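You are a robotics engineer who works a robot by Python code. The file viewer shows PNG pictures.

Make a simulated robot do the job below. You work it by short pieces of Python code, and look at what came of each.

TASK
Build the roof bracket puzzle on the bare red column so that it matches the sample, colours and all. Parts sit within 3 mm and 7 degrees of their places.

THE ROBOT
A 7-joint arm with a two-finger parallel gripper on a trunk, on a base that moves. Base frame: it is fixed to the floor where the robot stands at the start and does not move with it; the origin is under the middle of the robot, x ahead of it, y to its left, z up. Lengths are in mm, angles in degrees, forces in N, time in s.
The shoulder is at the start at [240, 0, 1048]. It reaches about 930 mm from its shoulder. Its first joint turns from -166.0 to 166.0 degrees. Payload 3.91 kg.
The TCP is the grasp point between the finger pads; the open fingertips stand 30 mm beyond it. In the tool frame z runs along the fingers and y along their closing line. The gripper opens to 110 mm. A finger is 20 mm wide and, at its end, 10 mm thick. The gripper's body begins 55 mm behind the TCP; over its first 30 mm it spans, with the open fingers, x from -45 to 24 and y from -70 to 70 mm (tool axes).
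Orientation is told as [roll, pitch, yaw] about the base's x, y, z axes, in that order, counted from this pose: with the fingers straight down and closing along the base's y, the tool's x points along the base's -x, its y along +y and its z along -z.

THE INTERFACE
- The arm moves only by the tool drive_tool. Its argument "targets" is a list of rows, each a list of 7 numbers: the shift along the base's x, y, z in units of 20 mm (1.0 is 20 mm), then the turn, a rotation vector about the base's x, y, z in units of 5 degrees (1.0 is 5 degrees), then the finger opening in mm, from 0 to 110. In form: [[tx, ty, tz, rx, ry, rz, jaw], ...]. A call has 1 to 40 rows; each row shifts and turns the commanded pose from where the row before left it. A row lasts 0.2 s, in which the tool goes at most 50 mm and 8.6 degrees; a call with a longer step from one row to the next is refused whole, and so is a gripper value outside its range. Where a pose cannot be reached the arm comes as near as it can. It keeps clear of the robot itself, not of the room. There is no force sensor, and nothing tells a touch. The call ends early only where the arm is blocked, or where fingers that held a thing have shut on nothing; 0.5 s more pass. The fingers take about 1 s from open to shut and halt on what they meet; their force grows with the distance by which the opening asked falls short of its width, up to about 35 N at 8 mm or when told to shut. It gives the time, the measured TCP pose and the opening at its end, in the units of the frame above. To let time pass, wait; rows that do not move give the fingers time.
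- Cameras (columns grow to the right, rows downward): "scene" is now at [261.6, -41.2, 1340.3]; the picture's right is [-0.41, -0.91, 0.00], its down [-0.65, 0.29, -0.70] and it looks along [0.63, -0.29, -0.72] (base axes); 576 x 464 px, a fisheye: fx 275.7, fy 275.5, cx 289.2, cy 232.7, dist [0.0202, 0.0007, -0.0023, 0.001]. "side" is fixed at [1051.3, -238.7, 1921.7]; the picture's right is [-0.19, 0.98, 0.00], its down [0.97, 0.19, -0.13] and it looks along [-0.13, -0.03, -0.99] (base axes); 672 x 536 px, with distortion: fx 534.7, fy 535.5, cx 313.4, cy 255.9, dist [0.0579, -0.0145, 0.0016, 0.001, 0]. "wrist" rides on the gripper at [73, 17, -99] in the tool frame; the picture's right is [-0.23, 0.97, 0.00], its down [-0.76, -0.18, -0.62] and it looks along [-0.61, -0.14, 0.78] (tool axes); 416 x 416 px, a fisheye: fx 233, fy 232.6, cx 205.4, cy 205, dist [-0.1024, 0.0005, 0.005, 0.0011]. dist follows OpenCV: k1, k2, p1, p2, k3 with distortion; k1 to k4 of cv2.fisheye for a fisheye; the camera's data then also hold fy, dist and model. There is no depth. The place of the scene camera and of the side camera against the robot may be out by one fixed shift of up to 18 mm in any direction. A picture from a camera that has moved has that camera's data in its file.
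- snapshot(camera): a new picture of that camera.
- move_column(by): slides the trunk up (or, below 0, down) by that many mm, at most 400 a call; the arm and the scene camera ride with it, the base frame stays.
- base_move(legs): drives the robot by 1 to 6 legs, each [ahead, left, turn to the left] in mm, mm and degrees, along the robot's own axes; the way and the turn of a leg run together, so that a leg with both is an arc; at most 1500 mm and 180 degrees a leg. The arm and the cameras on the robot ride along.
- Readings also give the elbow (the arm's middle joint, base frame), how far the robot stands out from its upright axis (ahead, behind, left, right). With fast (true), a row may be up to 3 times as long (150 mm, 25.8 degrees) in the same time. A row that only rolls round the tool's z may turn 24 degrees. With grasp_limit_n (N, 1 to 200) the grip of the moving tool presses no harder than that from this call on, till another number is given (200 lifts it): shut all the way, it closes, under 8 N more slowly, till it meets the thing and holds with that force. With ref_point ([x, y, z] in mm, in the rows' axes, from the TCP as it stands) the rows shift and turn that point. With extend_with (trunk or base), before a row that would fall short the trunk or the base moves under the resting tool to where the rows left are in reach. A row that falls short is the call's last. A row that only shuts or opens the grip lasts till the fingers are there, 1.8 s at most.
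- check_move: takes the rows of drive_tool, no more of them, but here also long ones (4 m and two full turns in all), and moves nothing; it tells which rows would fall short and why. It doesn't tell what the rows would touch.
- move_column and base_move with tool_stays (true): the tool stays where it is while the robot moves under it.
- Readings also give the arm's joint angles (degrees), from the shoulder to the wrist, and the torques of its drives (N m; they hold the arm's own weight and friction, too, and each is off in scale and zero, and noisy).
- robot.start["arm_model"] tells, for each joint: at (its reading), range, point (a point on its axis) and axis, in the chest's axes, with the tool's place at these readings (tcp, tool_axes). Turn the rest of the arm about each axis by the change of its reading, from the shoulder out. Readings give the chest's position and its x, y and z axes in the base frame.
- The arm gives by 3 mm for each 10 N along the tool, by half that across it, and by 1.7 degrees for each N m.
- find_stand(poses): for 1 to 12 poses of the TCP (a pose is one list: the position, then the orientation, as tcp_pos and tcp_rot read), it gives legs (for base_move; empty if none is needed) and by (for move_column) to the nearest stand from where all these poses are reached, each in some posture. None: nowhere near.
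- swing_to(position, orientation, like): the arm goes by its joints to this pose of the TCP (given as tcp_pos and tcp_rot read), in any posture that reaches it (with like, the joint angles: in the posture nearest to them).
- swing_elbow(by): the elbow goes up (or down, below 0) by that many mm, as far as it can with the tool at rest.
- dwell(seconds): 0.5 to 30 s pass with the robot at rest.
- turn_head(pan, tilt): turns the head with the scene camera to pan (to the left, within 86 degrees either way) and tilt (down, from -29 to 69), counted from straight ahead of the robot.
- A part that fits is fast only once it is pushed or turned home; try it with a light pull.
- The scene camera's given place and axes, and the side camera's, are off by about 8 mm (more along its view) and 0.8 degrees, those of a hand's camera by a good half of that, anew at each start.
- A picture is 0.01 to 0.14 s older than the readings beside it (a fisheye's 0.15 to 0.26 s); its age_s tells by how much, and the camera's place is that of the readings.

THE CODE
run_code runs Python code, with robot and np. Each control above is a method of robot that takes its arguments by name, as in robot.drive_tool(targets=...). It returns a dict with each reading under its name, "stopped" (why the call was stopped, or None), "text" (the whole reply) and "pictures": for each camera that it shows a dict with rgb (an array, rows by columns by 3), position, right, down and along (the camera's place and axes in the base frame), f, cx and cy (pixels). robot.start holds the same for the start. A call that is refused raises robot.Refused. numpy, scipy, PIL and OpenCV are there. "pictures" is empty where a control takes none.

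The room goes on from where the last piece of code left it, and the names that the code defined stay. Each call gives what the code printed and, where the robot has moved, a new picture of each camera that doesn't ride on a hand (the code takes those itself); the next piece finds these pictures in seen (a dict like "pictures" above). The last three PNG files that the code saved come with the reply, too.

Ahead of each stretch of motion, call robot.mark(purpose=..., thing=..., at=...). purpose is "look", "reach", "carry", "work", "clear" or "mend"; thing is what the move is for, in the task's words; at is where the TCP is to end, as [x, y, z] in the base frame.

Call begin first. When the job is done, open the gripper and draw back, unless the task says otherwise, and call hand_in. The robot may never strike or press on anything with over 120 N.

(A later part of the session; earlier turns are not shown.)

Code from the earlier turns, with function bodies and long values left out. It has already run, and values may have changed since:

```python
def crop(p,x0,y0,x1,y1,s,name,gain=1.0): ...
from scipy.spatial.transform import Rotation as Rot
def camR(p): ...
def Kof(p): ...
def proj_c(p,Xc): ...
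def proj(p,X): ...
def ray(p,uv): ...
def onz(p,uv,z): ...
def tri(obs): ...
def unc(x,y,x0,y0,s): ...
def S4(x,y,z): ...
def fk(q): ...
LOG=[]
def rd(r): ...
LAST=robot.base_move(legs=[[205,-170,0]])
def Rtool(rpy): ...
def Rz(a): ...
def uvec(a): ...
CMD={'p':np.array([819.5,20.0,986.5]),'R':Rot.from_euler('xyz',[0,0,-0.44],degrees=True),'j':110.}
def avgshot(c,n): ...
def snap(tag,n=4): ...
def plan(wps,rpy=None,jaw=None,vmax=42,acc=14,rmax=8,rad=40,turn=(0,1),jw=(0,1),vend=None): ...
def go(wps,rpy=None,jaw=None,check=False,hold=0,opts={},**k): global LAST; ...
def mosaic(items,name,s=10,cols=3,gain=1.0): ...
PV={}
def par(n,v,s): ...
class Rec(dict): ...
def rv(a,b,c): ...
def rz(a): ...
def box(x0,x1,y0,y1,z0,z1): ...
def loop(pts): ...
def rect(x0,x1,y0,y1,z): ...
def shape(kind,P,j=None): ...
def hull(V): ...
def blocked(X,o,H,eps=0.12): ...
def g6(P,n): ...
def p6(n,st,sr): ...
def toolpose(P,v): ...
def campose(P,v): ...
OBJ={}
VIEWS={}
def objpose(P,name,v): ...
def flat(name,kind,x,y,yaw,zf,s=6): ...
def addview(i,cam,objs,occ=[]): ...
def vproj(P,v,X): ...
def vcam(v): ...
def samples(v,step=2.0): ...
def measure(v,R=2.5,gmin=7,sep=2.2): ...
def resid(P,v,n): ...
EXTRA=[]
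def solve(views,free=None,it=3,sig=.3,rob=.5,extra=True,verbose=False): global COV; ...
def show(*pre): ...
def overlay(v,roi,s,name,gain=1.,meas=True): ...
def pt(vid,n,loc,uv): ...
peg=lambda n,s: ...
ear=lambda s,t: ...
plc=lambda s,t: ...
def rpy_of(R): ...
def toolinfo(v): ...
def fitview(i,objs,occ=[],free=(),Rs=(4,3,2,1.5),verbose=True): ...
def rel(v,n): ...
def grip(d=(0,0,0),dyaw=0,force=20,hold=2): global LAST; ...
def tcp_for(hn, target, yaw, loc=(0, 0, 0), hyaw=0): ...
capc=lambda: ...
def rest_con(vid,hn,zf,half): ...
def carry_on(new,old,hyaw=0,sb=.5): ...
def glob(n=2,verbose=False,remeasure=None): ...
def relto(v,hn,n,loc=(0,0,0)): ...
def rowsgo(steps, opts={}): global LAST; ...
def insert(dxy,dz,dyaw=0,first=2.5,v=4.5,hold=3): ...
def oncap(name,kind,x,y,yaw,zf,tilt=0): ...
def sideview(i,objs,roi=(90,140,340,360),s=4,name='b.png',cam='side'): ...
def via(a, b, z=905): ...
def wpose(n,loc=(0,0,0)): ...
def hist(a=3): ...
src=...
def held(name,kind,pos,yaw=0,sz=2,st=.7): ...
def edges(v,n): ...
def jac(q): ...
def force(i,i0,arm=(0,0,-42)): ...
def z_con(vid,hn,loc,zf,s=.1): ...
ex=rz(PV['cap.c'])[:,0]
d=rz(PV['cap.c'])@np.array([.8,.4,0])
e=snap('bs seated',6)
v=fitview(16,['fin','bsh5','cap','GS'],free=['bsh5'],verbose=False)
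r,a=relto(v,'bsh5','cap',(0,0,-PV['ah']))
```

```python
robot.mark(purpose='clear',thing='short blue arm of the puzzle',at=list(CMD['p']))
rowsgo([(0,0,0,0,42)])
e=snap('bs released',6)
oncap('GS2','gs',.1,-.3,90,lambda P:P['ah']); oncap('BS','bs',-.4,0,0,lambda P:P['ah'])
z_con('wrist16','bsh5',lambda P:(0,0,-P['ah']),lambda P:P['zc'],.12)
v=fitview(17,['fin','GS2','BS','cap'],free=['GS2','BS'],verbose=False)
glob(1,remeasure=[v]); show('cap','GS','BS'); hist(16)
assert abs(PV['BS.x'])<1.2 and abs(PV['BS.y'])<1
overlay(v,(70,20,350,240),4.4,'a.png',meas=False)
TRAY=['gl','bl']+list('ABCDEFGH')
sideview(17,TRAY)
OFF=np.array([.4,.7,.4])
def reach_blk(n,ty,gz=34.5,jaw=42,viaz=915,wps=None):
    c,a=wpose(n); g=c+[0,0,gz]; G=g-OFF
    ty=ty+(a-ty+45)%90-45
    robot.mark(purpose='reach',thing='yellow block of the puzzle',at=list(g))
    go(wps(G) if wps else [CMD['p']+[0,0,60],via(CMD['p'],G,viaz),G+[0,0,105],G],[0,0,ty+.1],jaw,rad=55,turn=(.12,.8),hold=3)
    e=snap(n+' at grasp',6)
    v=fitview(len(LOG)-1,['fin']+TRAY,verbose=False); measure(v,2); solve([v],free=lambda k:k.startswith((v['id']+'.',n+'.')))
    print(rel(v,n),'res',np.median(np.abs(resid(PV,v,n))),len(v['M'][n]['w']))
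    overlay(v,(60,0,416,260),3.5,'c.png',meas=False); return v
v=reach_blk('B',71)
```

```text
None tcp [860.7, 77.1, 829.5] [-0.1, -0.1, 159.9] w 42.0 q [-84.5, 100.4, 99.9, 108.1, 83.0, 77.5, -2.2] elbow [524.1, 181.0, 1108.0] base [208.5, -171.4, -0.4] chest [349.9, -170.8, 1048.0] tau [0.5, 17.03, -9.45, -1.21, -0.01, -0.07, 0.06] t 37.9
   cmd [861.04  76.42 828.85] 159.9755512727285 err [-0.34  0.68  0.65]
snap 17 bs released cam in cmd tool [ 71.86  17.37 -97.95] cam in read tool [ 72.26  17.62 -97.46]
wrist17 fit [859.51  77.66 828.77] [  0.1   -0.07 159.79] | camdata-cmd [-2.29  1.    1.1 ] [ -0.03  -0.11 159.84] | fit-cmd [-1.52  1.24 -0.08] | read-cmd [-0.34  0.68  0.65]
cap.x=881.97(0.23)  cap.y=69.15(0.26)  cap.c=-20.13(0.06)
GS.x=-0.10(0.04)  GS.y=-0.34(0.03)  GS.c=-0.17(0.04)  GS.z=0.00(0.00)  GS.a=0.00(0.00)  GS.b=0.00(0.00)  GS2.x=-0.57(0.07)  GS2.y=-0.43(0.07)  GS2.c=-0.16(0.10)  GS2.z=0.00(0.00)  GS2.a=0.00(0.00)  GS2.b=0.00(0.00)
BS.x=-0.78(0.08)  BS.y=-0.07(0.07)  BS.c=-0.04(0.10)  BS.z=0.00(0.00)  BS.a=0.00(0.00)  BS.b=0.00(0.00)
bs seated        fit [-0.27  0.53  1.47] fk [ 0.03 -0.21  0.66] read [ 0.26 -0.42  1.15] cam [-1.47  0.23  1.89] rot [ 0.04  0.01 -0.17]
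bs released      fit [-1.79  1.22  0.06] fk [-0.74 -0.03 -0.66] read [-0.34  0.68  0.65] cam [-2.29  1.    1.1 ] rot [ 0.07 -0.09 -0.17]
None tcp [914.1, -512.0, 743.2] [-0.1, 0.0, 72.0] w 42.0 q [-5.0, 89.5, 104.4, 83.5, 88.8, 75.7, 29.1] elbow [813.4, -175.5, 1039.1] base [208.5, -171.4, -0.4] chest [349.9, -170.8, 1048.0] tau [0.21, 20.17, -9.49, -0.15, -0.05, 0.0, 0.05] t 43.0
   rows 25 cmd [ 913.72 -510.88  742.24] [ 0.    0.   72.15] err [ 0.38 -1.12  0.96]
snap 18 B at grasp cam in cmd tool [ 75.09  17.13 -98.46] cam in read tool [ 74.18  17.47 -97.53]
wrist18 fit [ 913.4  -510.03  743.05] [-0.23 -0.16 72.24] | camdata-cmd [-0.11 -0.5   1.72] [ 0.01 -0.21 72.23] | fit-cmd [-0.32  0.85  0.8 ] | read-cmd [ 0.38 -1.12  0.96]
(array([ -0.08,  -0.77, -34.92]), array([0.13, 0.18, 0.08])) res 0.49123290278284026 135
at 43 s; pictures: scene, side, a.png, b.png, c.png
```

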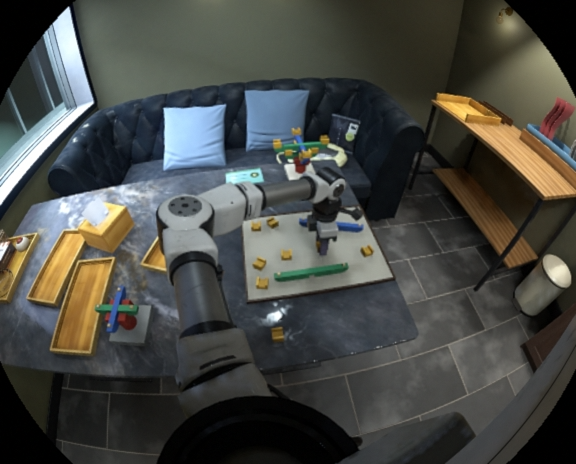

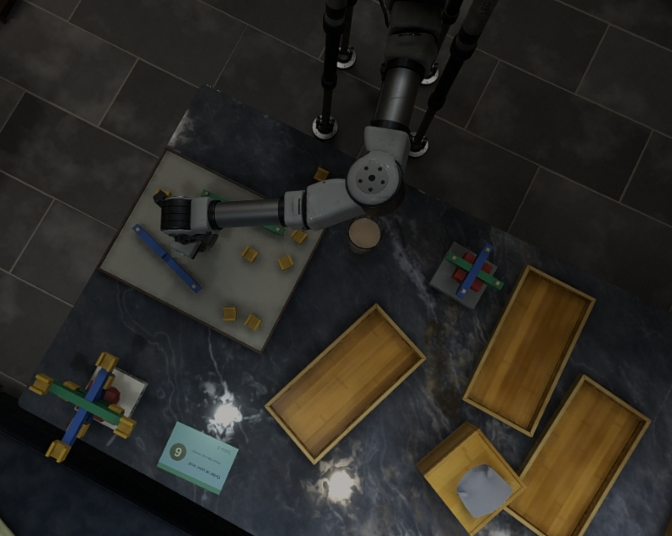

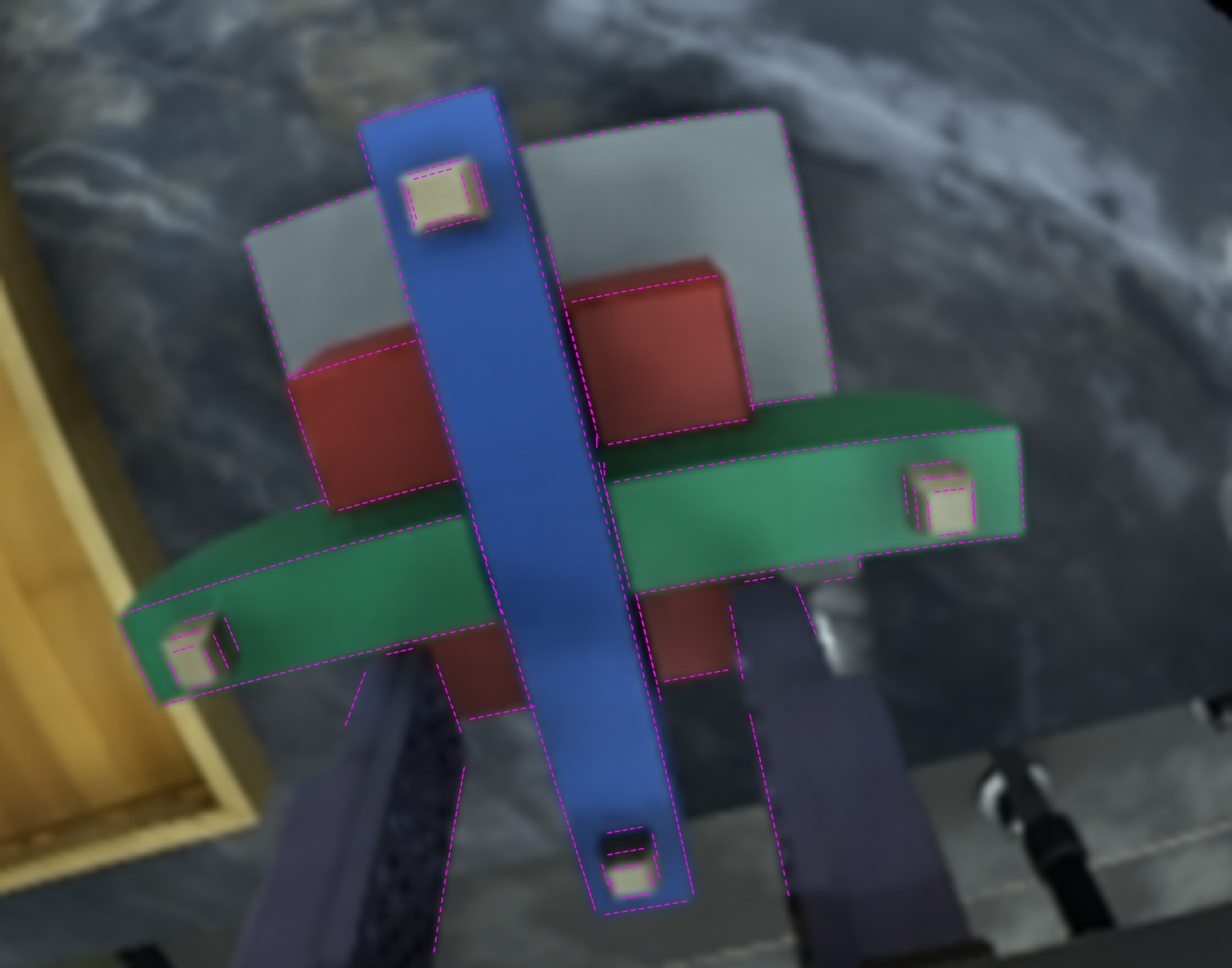

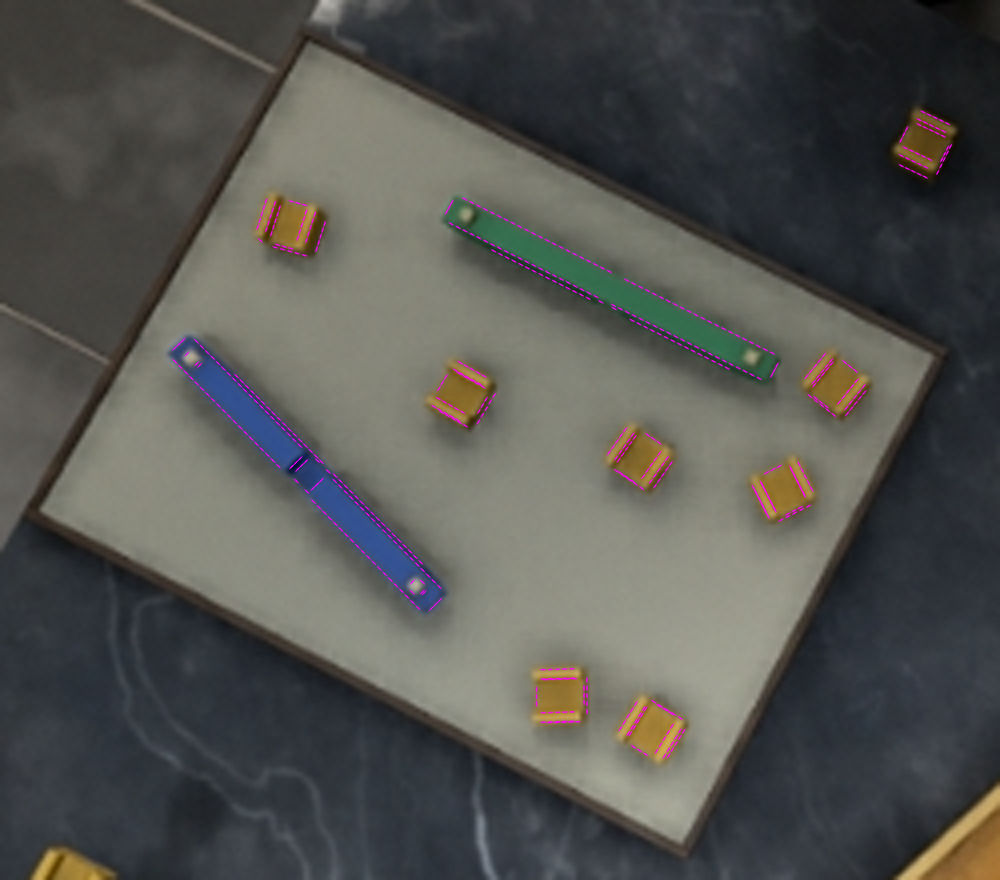

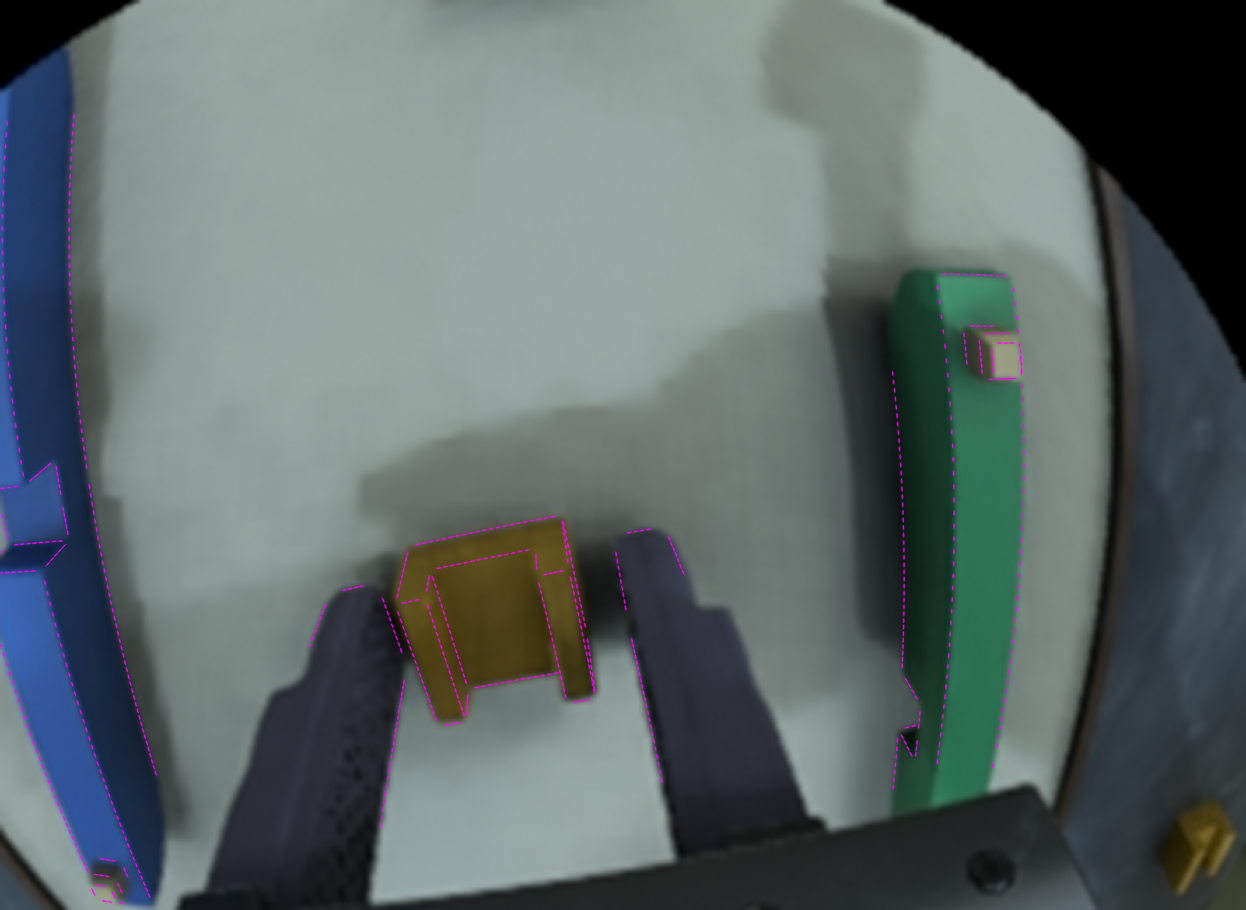

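```python
for i in(15,16): u=VIEWS['wrist%d'%i]; u['objs']=[('GS2' if o=='GS' else o) for o in u['objs']]; measure(u,1.5,gmin=5)
BUILT=['cap','GS2','BS']
ST={}
def grip_blk(n,hyaw=0):
    v=VIEWS['wrist%d'%(len(LOG)-1)]; r,a=rel(v,n)
    assert abs(r[0])<3 and abs(r[1])<3
    grip(); e=snap(n+' gripped',6); TRAY.remove(n)
    h=n+'_h'; held(h,'blk',r*[1,0,1],hyaw); i=len(LOG)-1
    rest_con('wrist%d'%i,h,(lambda P:P['zH']) if n=='H' else (lambda P:P['zt']),25)
    v=fitview(i,['fin',h]+TRAY,free=[h],verbose=False); show(h+'.')
    assert 24<LAST['grip_width']<29
    ST.update(n=n,h=h,hyaw=hyaw); return v
def carry_blk(arm,s,yaw,viaz=915,wps=None,hov=12):
    h=ST['h']; px=PV['px'+OBJ[arm][0][1]]; c,a=wpose(arm,(s*px,0,0)); yaw=yaw+(a-yaw+45)%90-45
    T,ty=tcp_for(h,c,yaw,hyaw=ST['hyaw']); H=T+[0,0,hov]-OFFC
    robot.mark(purpose='carry',thing='yellow block of the puzzle',at=list(T))
    go(wps(H) if wps else [CMD['p']+[0,0,110],via(CMD['p'],H,viaz),H+[0,0,55],H],[0,0,ty],rad=55,turn=(.15,.85),hold=3)
    e=snap(ST['n']+' over peg',6); i=len(LOG)-1
    v=fitview(i,['fin',h]+BUILT,Rs=(5,4,3,2,1.5),verbose=False); glob(1,remeasure=[v]); show(h+'.'); hist(i)
    ST.update(arm=arm,s=s,i0=i); pegrel(v)
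    overlay(v,(70,20,350,240),4.4,'a.png',meas=False); return v
def pegrel(v,h=None):
    r,a=relto(v,h or ST['h'],ST['arm']); r=r-[ST['s']*PV['px'+OBJ[ST['arm']][0][1]],0,0]; a[2]=(a[2]+90)%180-90
    ST.update(r=r,a=a); print('block to peg',r,a,{n:round(float(np.median(np.abs(resid(PV,v,n)))),2) for n in v['M']}); return r,a
OFFC=np.array([-.3,.5,.1])
grip_blk('B')
v=carry_blk('GS2',1,70)
crop(LOG[-1]['wrist'],140,100,270,230,8,'b.png',1.3)
```

```text
None tcp [914.1, -512.0, 743.3] [-0.1, 0.0, 72.0] w 29.7 q [-5.1, 89.5, 104.4, 83.5, 88.8, 75.7, 29.1] elbow [813.4, -175.5, 1039.1] base [208.5, -171.4, -0.4] chest [349.9, -170.8, 1048.0] tau [0.32, 19.68, -9.35, -0.34, -0.03, -0.05, 0.07] t 44.8
snap 19 B gripped cam in cmd tool [ 75.09  17.13 -98.56] cam in read tool [ 74.18  17.47 -97.53]
wrist19 fit [ 913.43 -510.06  743.34] [-0.11 -0.19 72.25] | camdata-cmd [-0.1  -0.51  1.82] [ 0.01 -0.21 72.22] | fit-cmd [-0.29  0.82  1.1 ] | read-cmd [ 0.38 -1.12  1.06]
B_h.x=-0.02(0.10)  B_h.y=-0.39(0.09)  B_h.z=-35.23(0.11)  B_h.a=0.04(0.14)  B_h.b=0.01(0.19)  B_h.c=0.02(0.27)
Traceback (most recent call last):
  File "code33", line 27, in <module>
    grip_blk('B')
    ~~~~~~~~^^^^^
  File "code33", line 12, in grip_blk
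    assert 24<LAST['grip_width']<29
           ^^^^^^^^^^^^^^^^^^^^^^^^
AssertionError
at 45 s; pictures: scene, side
```

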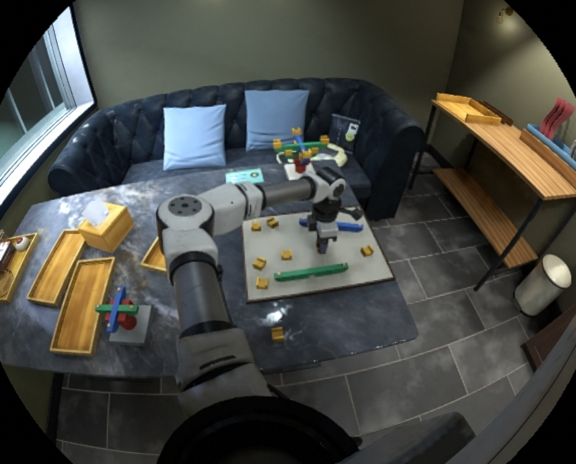

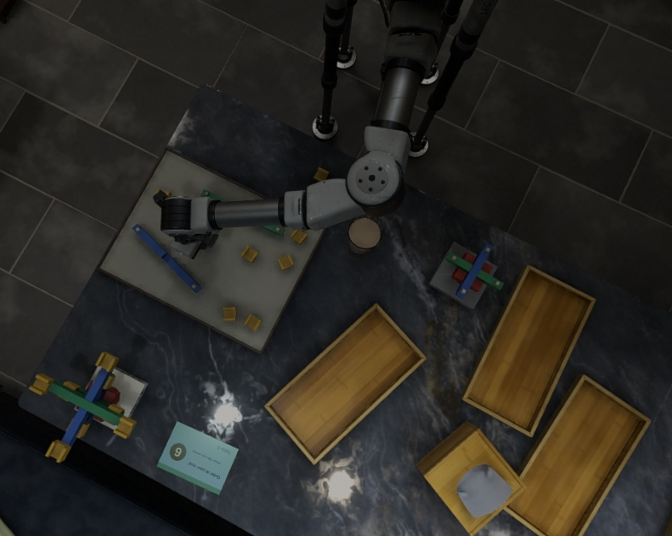

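```python
v=VIEWS['wrist19']
def cen(vid,n,h,loc=(0,0,10)):
    u=VIEWS[vid]; R,t=objpose(PV,n,u); c=vproj(PV,u,R@np.array(loc,float)+t)[0]; return (u['p'],c[0],c[1],h)
mosaic([cen('wrist19','B_h',38),cen('wrist18','B',38),cen('wrist10','B',38),cen('wrist4','C',38),cen('wrist3','C',38),cen('wrist5','C',38),cen('wrist3','E',34),cen('wrist3','F',34),cen('wrist3','D',28)],'a.png',gain=1.5)
edges(VIEWS['wrist18'],'B'); edges(VIEWS['wrist10'],'B')
overlay(VIEWS['wrist18'],(160,135,245,220),12,'b.png',1.6)
```

```text
B [13. 14.  0.] [13. 14. 21.] 8 res 0.69 n [-0.99  0.14] w 0.38
B [13.  9. 11.] [13. -9. 11.] 13 res 0.10 n [-0.17 -0.98] w 0.68
B [13. -9. 11.] [13. -9. 21.] 4 res 0.39 n [-1.   -0.07] w 0.25
B [-13. -14.   0.] [-13.  14.   0.] 21 res -0.40 n [0.2  0.98] w 0.51
B [-13. -14.  21.] [-13. -14.   0.] 8 res 1.09 n [0.97 0.23] w 0.71
B [-13.  14.   0.] [13. 14.  0.] 13 res 0.79 n [-0.98  0.2 ] w 0.18
B [-13.  14.  21.] [13. 14. 21.] 14 res -0.59 n [-0.98  0.2 ] w 0.19
B [-13.   9.  21.] [13.  9. 21.] 18 res 0.19 n [-0.97  0.22] w 0.49
B [-13.  -9.  11.] [13. -9. 11.] 5 res -1.01 n [-0.96  0.3 ] w 0.25
B [-13.  -9.  21.] [13. -9. 21.] 4 res 1.91 n [-0.95  0.31] w 0.37
B [-13. -14.  21.] [ 13. -14.  21.] 17 res -0.22 n [-0.94  0.33] w 0.52
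B [13. 14.  0.] [13. 14. 21.] 6 res 0.65 n [-0.92 -0.38] w 1.00
B [13.  9. 11.] [13. -9. 11.] 10 res 0.21 n [-0.23 -0.97] w 0.67
B [-13. -14.   0.] [-13.  14.   0.] 19 res -0.22 n [0.28 0.96] w 0.49
B [-13.   9.  11.] [-13.  -9.  11.] 13 res 0.00 n [-0.29 -0.96] w 0.54
B [-13. -14.  21.] [-13. -14.   0.] 7 res 0.25 n [0.67 0.74] w 0.47
B [-13.  14.   0.] [13. 14.  0.] 17 res 1.01 n [-0.96  0.27] w 0.27
B [-13.  14.  21.] [13. 14. 21.] 20 res -0.07 n [-0.96  0.29] w 0.55
B [-13.   9.  21.] [13.  9. 21.] 19 res 0.65 n [-0.95  0.3 ] w 0.51
B [-13.  -9.  11.] [13. -9. 11.] 17 res 0.71 n [-0.95  0.32] w 0.59
B [-13.  -9.  21.] [13. -9. 21.] 18 res 0.00 n [-0.94  0.34] w 0.58
B [-13. -14.  21.] [ 13. -14.  21.] 18 res 0.47 n [-0.94  0.35] w 0.54
at 45 s; pictures: a.png, b.png
```

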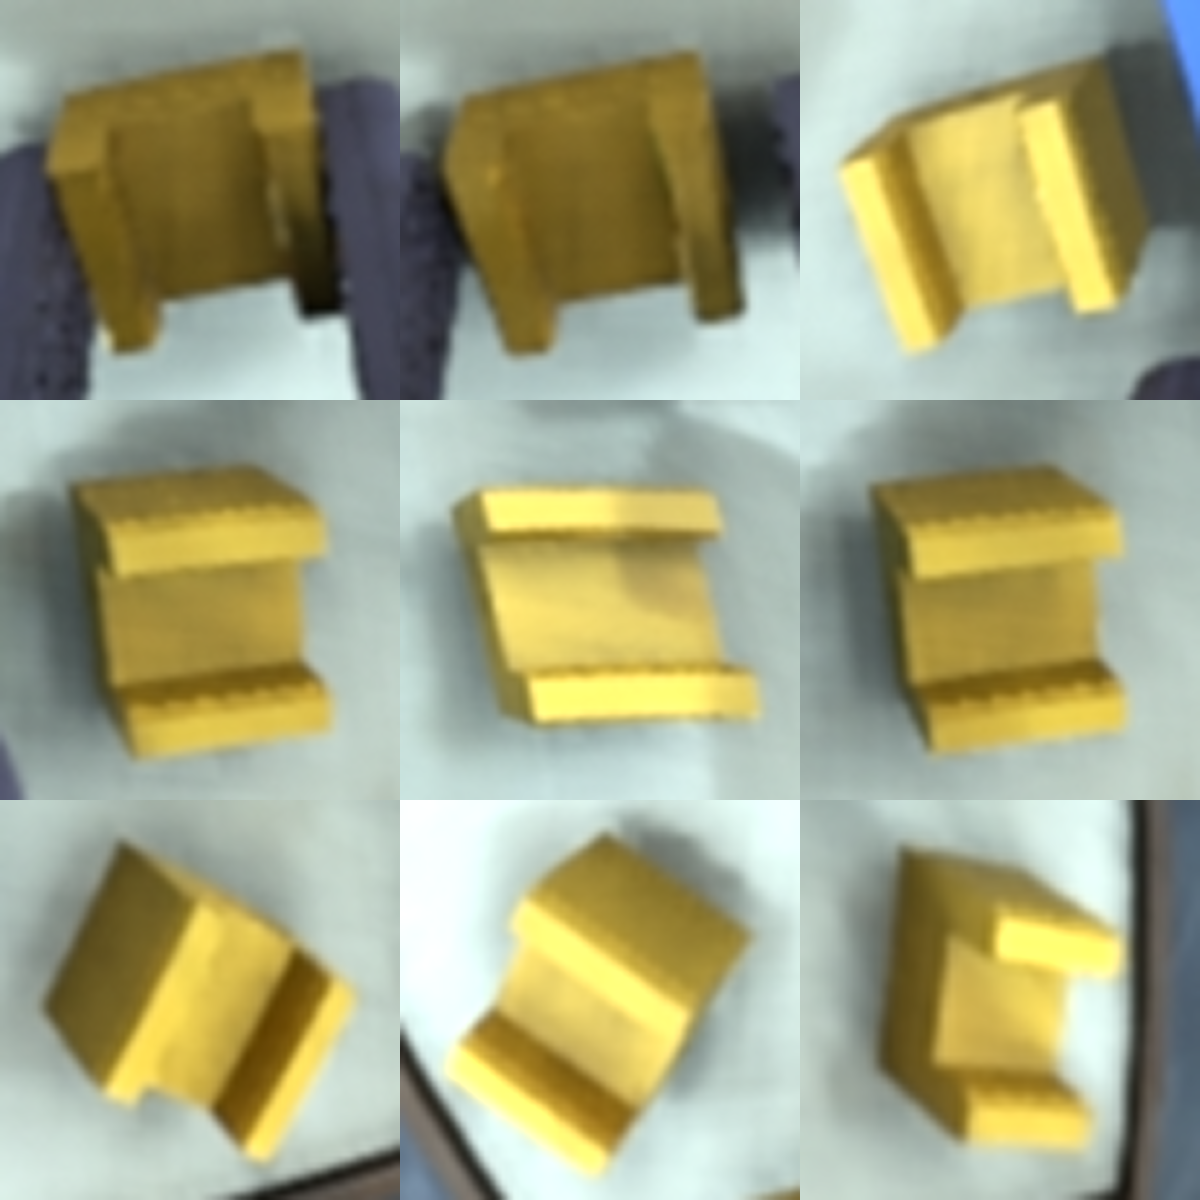

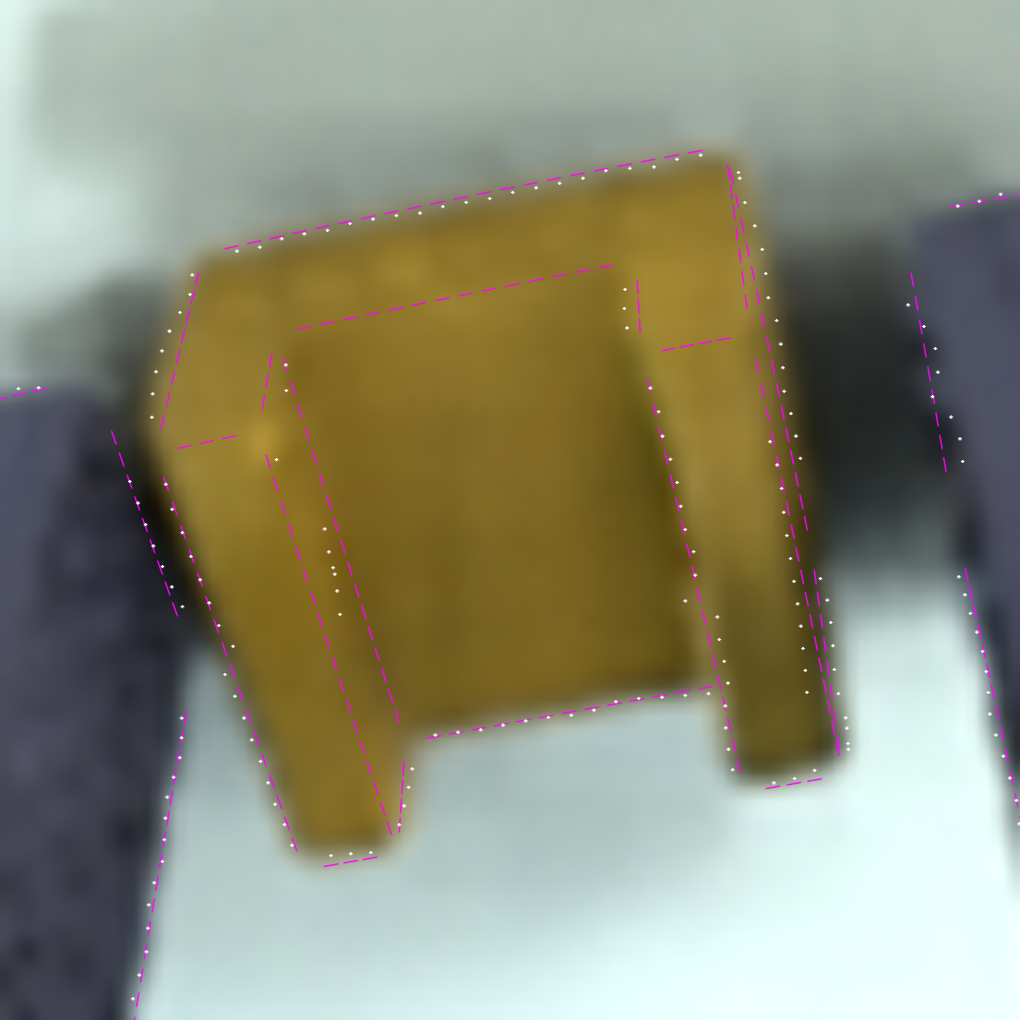

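```python
old=src[src.index("    elif kind=='blk':"):src.index("    elif kind=='mat':")]
new='''    elif kind=='blk':
        a=P['bx']/2;b=P['by']/2;g=P['bg']/2;h=P['bh'];f=P['bf'];c=P['bc'];k=P['bk'];cx=P['bcx']
        for s in(1,-1):
            E+=[((s*a,-b,0),(s*a,b,0)),((s*a,-g,f),(s*a,g,f)),((-a,s*b,0),(a,s*b,0)),((-a,s*g,f),(a,s*g,f))]
            for t in(1,-1): E+=[((s*a,t*b,0),(s*a,t*b,h-k)),((s*a,t*g,f),(s*a,t*g,h-k))]
            top=rect(-a+cx,a-cx,s*(g+c),s*(b-c),h); E+=loop(top)+[((-a,s*b,h-k),(a,s*b,h-k)),((-a,s*g,h-k),(a,s*g,h-k))]
            C+=[box(-a,a,s*g,s*b,0,h-k)+top]
        C+=[box(-a,a,-b,b,0,f)]
'''+old[old.index("    elif kind=='cap':"):]
src=src.replace(old,new); exec(src[src.index('def shape'):src.index('def hull')])
par('bc',.8,.5); par('bk',1.5,1); par('bcx',0,.4); par('by',29.6,1); par('bg',17.3,1)
glob(4,verbose=False); show('','wrist.','cap','GS','BS','B_h')
edges(VIEWS['wrist18'],'B'); edges(VIEWS['wrist4'],'C')
overlay(VIEWS['wrist19'],(160,135,245,220),12,'b.png',1.6); overlay(VIEWS['wrist4'],(245,90,330,175),12,'a.png',1.4)
crop(LOG[9]['wrist'],130,70,265,195,9,'c.png',1.7)
```

```text
Ls=125.59(0.12)  Ll=205.58(0.20)  pxs=49.99(0.05)  pxl=89.96(0.09)  aw=16.02(0.02)  ah=23.24(0.05)  an=17.01(0.04)  nd=11.75(0.05)  pw=5.99(0.03)  ph=7.38(0.04)  bx=25.95(0.04)  by=29.67(0.05)  bg=17.04(0.05)  bh=20.52(0.05)  bf=11.48(0.06)  cw=59.57(0.07)  cg=17.49(0.05)  ce=11.30(0.09)  plw=109.52(0.13)  plz=60.43(0.18)  mx=302.00(0.00)  my=396.00(0.00)  fx=9.55(0.04)  fy=0.71(0.03)  fz=30.04(0.19)  ft=9.54(0.06)  ft2=9.67(0.07)  zt=708.56(0.38)  zH=700.97(0.50)  zc=785.93(0.34)  zm=705.00(0.00)  pb=7.70(0.03)  pc=4.87(0.05)  bc=0.76(0.03)  bk=2.20(0.07)  bcx=-0.09(0.03)
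wrist.x=-0.37(0.10)  wrist.y=0.09(0.08)  wrist.z=-2.18(0.23)  wrist.a=-0.04(0.03)  wrist.b=-0.20(0.04)  wrist.c=-0.51(0.04)
cap.x=881.94(0.23)  cap.y=69.13(0.26)  cap.c=-20.10(0.05)
GS.x=0.02(0.04)  GS.y=-0.25(0.04)  GS.c=-0.19(0.05)  GS.z=0.00(0.00)  GS.a=0.00(0.00)  GS.b=0.00(0.00)  GS2.x=-0.62(0.05)  GS2.y=-0.42(0.04)  GS2.c=-0.15(0.05)  GS2.z=0.00(0.00)  GS2.a=0.00(0.00)  GS2.b=0.00(0.00)
BS.x=-0.81(0.07)  BS.y=-0.07(0.06)  BS.c=-0.04(0.09)  BS.z=0.00(0.00)  BS.a=0.00(0.00)  BS.b=0.00(0.00)
B_h.x=0.03(0.13)  B_h.y=-0.00(0.10)  B_h.z=-35.00(0.27)  B_h.a=-0.03(0.15)  B_h.b=0.23(0.20)  B_h.c=0.06(0.28)
B [13. -9. 11.] [13.  9. 11.] 12 res 0.06 n [0.17 0.99] w 0.71
B [-13.  15.   0.] [13. 15.  0.] 13 res 0.18 n [-0.98  0.2 ] w 0.20
B [13. 15.  0.] [13. 15. 18.] 7 res 0.22 n [-0.99  0.14] w 0.23
B [-13.   9.  21.] [13.  9. 21.] 18 res 0.30 n [-0.98  0.22] w 0.15
B [13. 14. 21.] [-13.  14.  21.] 15 res 0.08 n [ 0.98 -0.2 ] w 0.13
B [-13.   9.  18.] [13.  9. 18.] 9 res -0.70 n [-0.97  0.22] w 0.12
B [-13. -15.   0.] [-13.  15.   0.] 22 res -0.02 n [0.2  0.98] w 0.50
B [-13. -15.   0.] [-13. -15.  18.] 6 res -0.28 n [-0.97 -0.24] w 0.78
B [ 13. -14.  21.] [-13. -14.  21.] 17 res 0.34 n [ 0.95 -0.33] w 0.51
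B [-13. -15.  18.] [ 13. -15.  18.] 17 res -0.13 n [-0.95  0.33] w 0.51
B [-13.  -9.  18.] [13. -9. 18.] 8 res 0.35 n [-0.95  0.3 ] w 0.08
C [ 13. -15.   0.] [13. 15.  0.] 19 res 0.27 n [-0.99  0.14] w 0.27
C [13. -9. 11.] [13.  9. 11.] 11 res -0.25 n [-0.99  0.13] w 0.65
C [-13.   9.  11.] [13.  9. 11.] 18 res -0.06 n [-0.13 -0.99] w 0.55
C [13. 15.  0.] [13. 15. 18.] 6 res -0.08 n [-0.88  0.48] w 0.68
C [ 13. -15.   0.] [ 13. -15.  18.] 4 res 0.09 n [-0.74  0.67] w 0.49
C [-13.   9.  21.] [13.  9. 21.] 18 res 0.28 n [-0.14 -0.99] w 0.29
C [13. 14. 21.] [-13.  14.  21.] 18 res 0.08 n [0.14 0.99] w 0.51
C [-13.   9.  18.] [13.  9. 18.] 18 res -0.10 n [-0.13 -0.99] w 0.40
C [-13.  -9.  11.] [-13.   9.  11.] 10 res -0.05 n [-1.    0.06] w 0.63
C [-13. -15.   0.] [ 13. -15.   0.] 18 res -0.06 n [-0.1 -1. ] w 0.47
C [-13. -15.   0.] [-13. -15.  18.] 6 res 0.06 n [-0.57  0.82] w 1.00
C [-13.  -9.  21.] [13. -9. 21.] 19 res 0.05 n [-0.1  -0.99] w 0.54
C [ 13. -14.  21.] [-13. -14.  21.] 20 res -0.29 n [0.09 1.  ] w 0.23
C [-13. -15.  18.] [ 13. -15.  18.] 19 res -0.04 n [-0.09 -1.  ] w 0.36
C [-13.  -9.  18.] [13. -9. 18.] 19 res 0.21 n [-0.1  -0.99] w 0.54
at 45 s; pictures: b.png, a.png, c.png
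```

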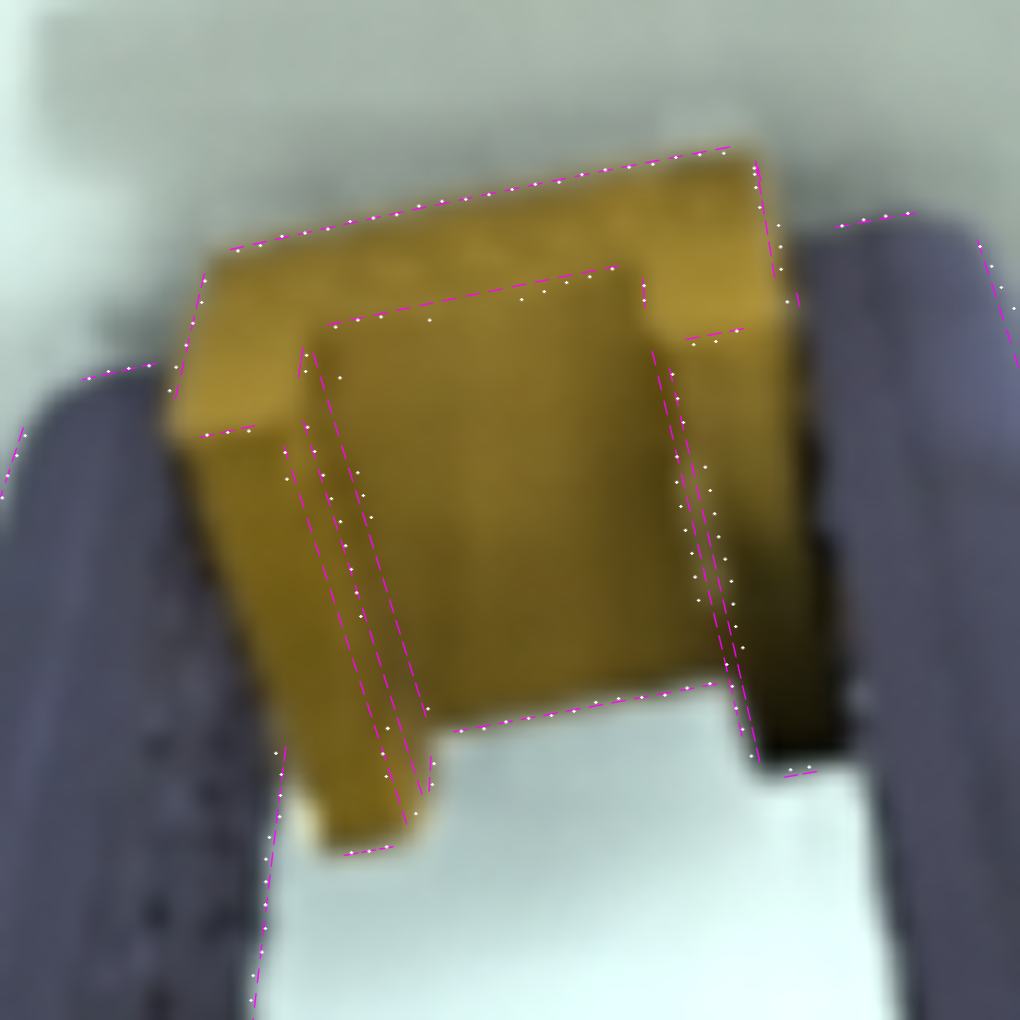

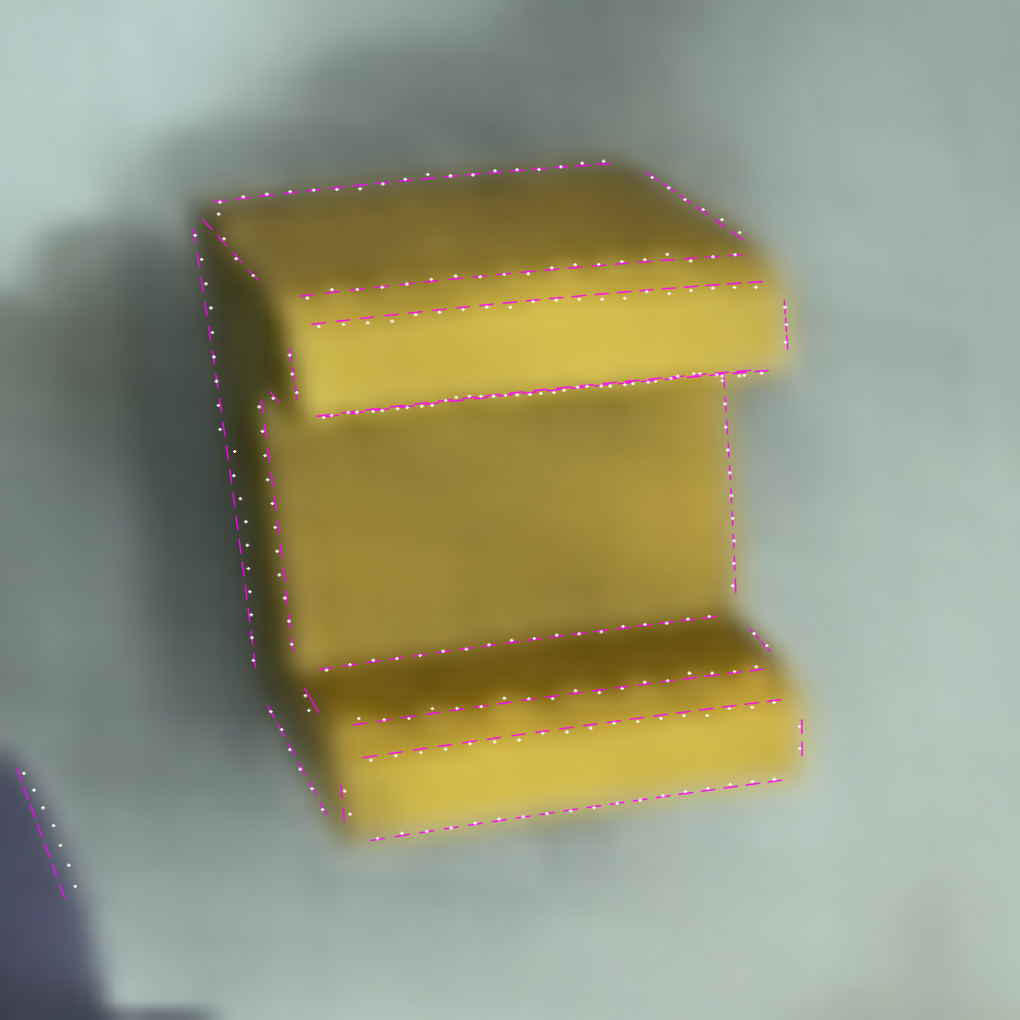

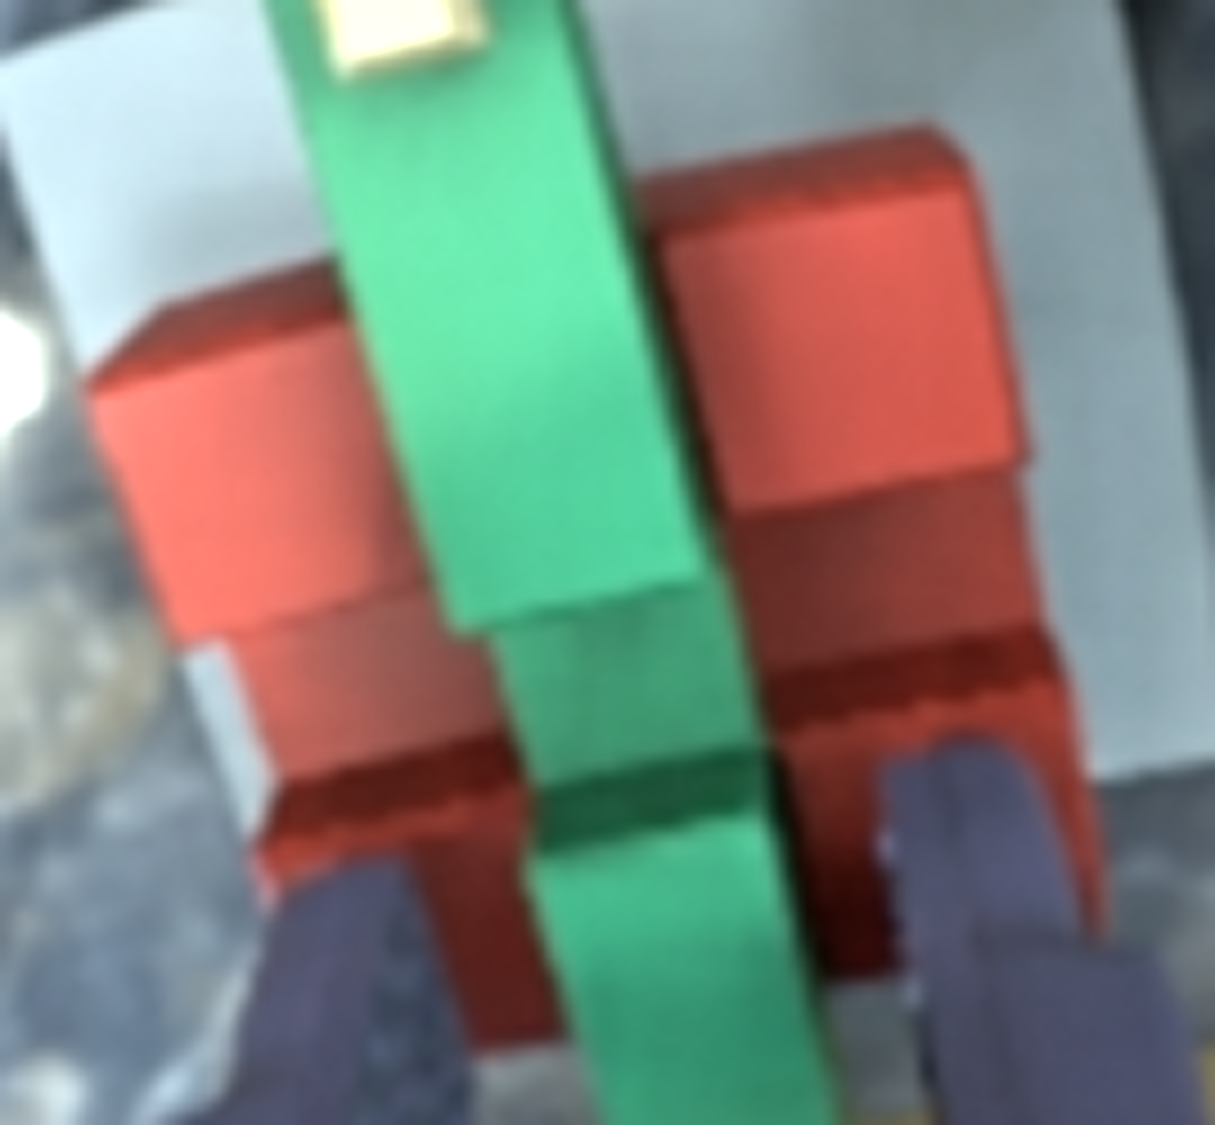

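```python
old=src[src.index("    elif kind=='cap':"):src.index("    elif kind=='mat':")]
new='''    elif kind=='cap':
        a=P['cw']/2;g=P['cg']/2;h=P['ce'];p=P['plw']/2;pz=-P['plz'];c=P['cc'];k=P['ck'];cb=P['cb']
        for s in(1,-1):
            for t in(1,-1):
                top=rect(s*(g+c),s*(a-c),t*(g+c),t*(a-c),h); r=rect(s*g,s*a,t*g,t*a,h-k); E+=loop(r)+loop(top)
                E+=[((x,y,0),(x,y,z)) for x,y,z in r]
                E+=[((s*g,t*g,0),(s*a,t*g,0)),((s*g,t*g,0),(s*g,t*a,0)),((s*a,t*a,0),(s*a,t*a,-cb))]
                C+=[box(s*g,s*a,t*g,t*a,-1,h-k)+top]
            E+=[((s*a,-g,0),(s*a,g,0)),((-g,s*a,0),(g,s*a,0))]
        E+=loop(rect(-p,p,-p,p,pz))+loop(rect(-a,a,-a,a,-cb))
        C+=[box(-a,a,-a,a,-cb,0),[(21*np.cos(t),21*np.sin(t),z) for t in np.arange(8)*np.pi/4 for z in(pz,-5)]]
'''
src=src.replace(old,new); exec(src[src.index('def shape'):src.index('def hull')])
par('cc',.8,.4); par('ck',2.2,.7); par('cb',8,3); par('cg',17,.5); par('cw',60,1); par('ce',12,1)
for u in VIEWS.values(): measure(u,2,gmin=5)
solve(list(VIEWS.values()),it=2)
glob(3,verbose=False); show('','wrist.','cap','GS','BS','B_h')
for vid,h in(('wrist6','gsh2'),('wrist7','gsh3'),('wrist8','gsh4')): print(vid,relto(VIEWS[vid],h,'cap',(0,0,-PV['ah'])))
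for vid,h,g_ in(('wrist13','bsh2','GS'),('wrist14','bsh3','GS'),('wrist15','bsh4','GS2'),('wrist16','bsh5','GS2')): print(vid,relto(VIEWS[vid],h,'cap',(0,0,-PV['ah'])),relto(VIEWS[vid],h,g_,(0,0,-PV['ah']))[0])
hist(5)
overlay(VIEWS['wrist9'],(130,70,265,195),9,'a.png',1.6)
```

```text
Ls=125.69(0.12)  Ll=205.69(0.20)  pxs=50.04(0.05)  pxl=90.01(0.09)  aw=16.02(0.02)  ah=23.25(0.05)  an=16.99(0.04)  nd=11.74(0.05)  pw=6.00(0.03)  ph=7.37(0.04)  bx=25.96(0.04)  by=29.67(0.05)  bg=17.08(0.05)  bh=20.52(0.05)  bf=11.47(0.06)  cw=59.59(0.07)  cg=17.11(0.05)  ce=13.03(0.10)  plw=109.50(0.13)  plz=60.32(0.18)  mx=302.00(0.00)  my=396.00(0.00)  fx=9.49(0.04)  fy=0.77(0.03)  fz=30.07(0.19)  ft=9.60(0.06)  ft2=9.85(0.06)  zt=708.74(0.38)  zH=701.10(0.50)  zc=786.24(0.34)  zm=705.00(0.00)  pb=7.69(0.03)  pc=4.84(0.05)  bc=0.75(0.03)  bk=2.23(0.07)  bcx=-0.09(0.03)  cc=0.81(0.04)  ck=2.44(0.11)  cb=10.30(0.24)
wrist.x=-0.18(0.11)  wrist.y=0.13(0.08)  wrist.z=-2.42(0.23)  wrist.a=0.00(0.03)  wrist.b=-0.24(0.04)  wrist.c=-0.51(0.04)
cap.x=882.02(0.23)  cap.y=69.31(0.26)  cap.c=-20.04(0.05)
GS.x=-0.00(0.04)  GS.y=-0.38(0.04)  GS.c=-0.23(0.05)  GS.z=0.00(0.00)  GS.a=0.00(0.00)  GS.b=0.00(0.00)  GS2.x=-0.57(0.05)  GS2.y=-0.67(0.05)  GS2.c=-0.13(0.05)  GS2.z=0.00(0.00)  GS2.a=0.00(0.00)  GS2.b=0.00(0.00)
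BS.x=-0.77(0.07)  BS.y=-0.28(0.07)  BS.c=-0.11(0.08)  BS.z=0.00(0.00)  BS.a=0.00(0.00)  BS.b=0.00(0.00)
B_h.x=-0.05(0.13)  B_h.y=-0.07(0.10)  B_h.z=-34.74(0.27)  B_h.a=-0.03(0.15)  B_h.b=0.21(0.20)  B_h.c=0.06(0.28)
wrist6 (array([ 0.32, -3.01, 17.45]), array([-0.09, -0.61, 89.89]))
wrist7 (array([0.34, 1.63, 0.16]), array([ 0.07, -0.72, 90.  ]))
wrist8 (array([ 0.13, -0.08, -0.34]), array([-0.14, -0.64, 89.93]))
wrist13 (array([ 0.13,  0.12, 14.9 ]), array([  0.06,  -0.26, 179.81])) [ 0.49 -0.14 -8.35]
wrist14 (array([ 0.78, -0.18, 11.33]), array([ -0.02,   0.29, 179.81])) [  0.2   -0.78 -11.92]
wrist15 (array([-0.83, -0.33,  8.69]), array([  -0.25,   -0.1 , -179.99])) [  0.34   0.27 -14.56]
wrist16 (array([-0.88, -0.34, -0.03]), array([ -0.1 ,  -0.11, 179.86])) [  0.33   0.32 -23.28]
gs gripped       fit [0.63 0.56 0.56] fk [ 0.77 -0.04 -0.94] read [ 2.13 -0.33  0.8 ] cam [0.64 0.89 1.15] rot [-0.02 -0.21 -0.07]
gs over cap      fit [-2.12 -0.44  0.4 ] fk [-1.7  -0.98 -0.72] read [-1.25 -1.03 -0.55] cam [-1.03  0.09  0.32] rot [-0.   -0.05 -0.2 ]
gs in slot       fit [-1.09  0.98  1.38] fk [0.03 0.05 0.76] read [ 0.02  0.98 -0.35] cam [0.11 1.   1.14] rot [ 0.18 -0.01 -0.2 ]
gs seated        fit [-0.78  0.77  1.56] fk [0.37 0.29 0.64] read [0.83 0.94 0.55] cam [0.63 1.39 0.93] rot [-0.07 -0.08 -0.25]
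gs released      fit [0.26 0.27 0.34] fk [ 1.43 -0.91 -0.53] read [ 1.73 -0.36 -0.05] cam [1.48 0.77 0.74] rot [-0.12 -0.05 -0.37]
bs at grasp      fit [0.56 0.42 0.92] fk [ 0.99 -0.9   1.17] read [ 1.36 -1.23  0.6 ] cam [-0.38  1.41  0.01] rot [-0.01 -0.13 -0.08]
bs gripped       fit [0.64 0.45 1.16] fk [ 0.25 -1.02  1.11] read [ 1.36 -1.23  0.7 ] cam [-0.36  1.41  0.22] rot [ 0.01 -0.13 -0.08]
bs over cap      fit [-0.38  0.56 -0.03] fk [ 0.25 -0.06 -0.62] read [ 0.74 -0.6  -0.51] cam [-1.44 -0.38  0.83] rot [ 0.03 -0.1  -0.16]
bs in notch      fit [-0.28  0.87  0.61] fk [ 0.08 -0.07 -0.3 ] read [0.96 0.34 0.35] cam [-0.92  1.06  0.92] rot [ 0.05 -0.08 -0.18]
bs entering      fit [0.09 0.79 3.2 ] fk [ 1.14 -0.44  2.25] read [ 1.75 -0.07  2.35] cam [-0.67  0.31  2.94] rot [ 0.   -0.   -0.14]
bs slid          fit [0.03 0.34 0.83] fk [ 1.24 -0.63 -0.06] read [ 0.75 -0.72  0.85] cam [-0.69  1.44  0.42] rot [-0.22  0.08 -0.03]
bs seated        fit [-0.87  0.4   1.54] fk [ 0.03 -0.21  0.66] read [ 0.26 -0.42  1.15] cam [-1.47  0.23  1.89] rot [-0.08  0.14 -0.18]
bs released      fit [-1.97  0.98  0.19] fk [-0.74 -0.03 -0.66] read [-0.34  0.68  0.65] cam [-2.29  1.    1.1 ] rot [-0.02 -0.15 -0.12]
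B at grasp       fit [-0.11  0.21  0.94] fk [-0.57 -1.49  0.24] read [ 0.38 -1.12  0.96] cam [-0.11 -0.5   1.72] rot [-0.17 -0.15  0.06]
B gripped        fit [-0.06  0.16  1.21] fk [ 0.03 -0.68  0.24] read [ 0.38 -1.12  1.06] cam [-0.1  -0.51  1.82] rot [-0.04 -0.17  0.07]
at 45 s; pictures: a.png
```

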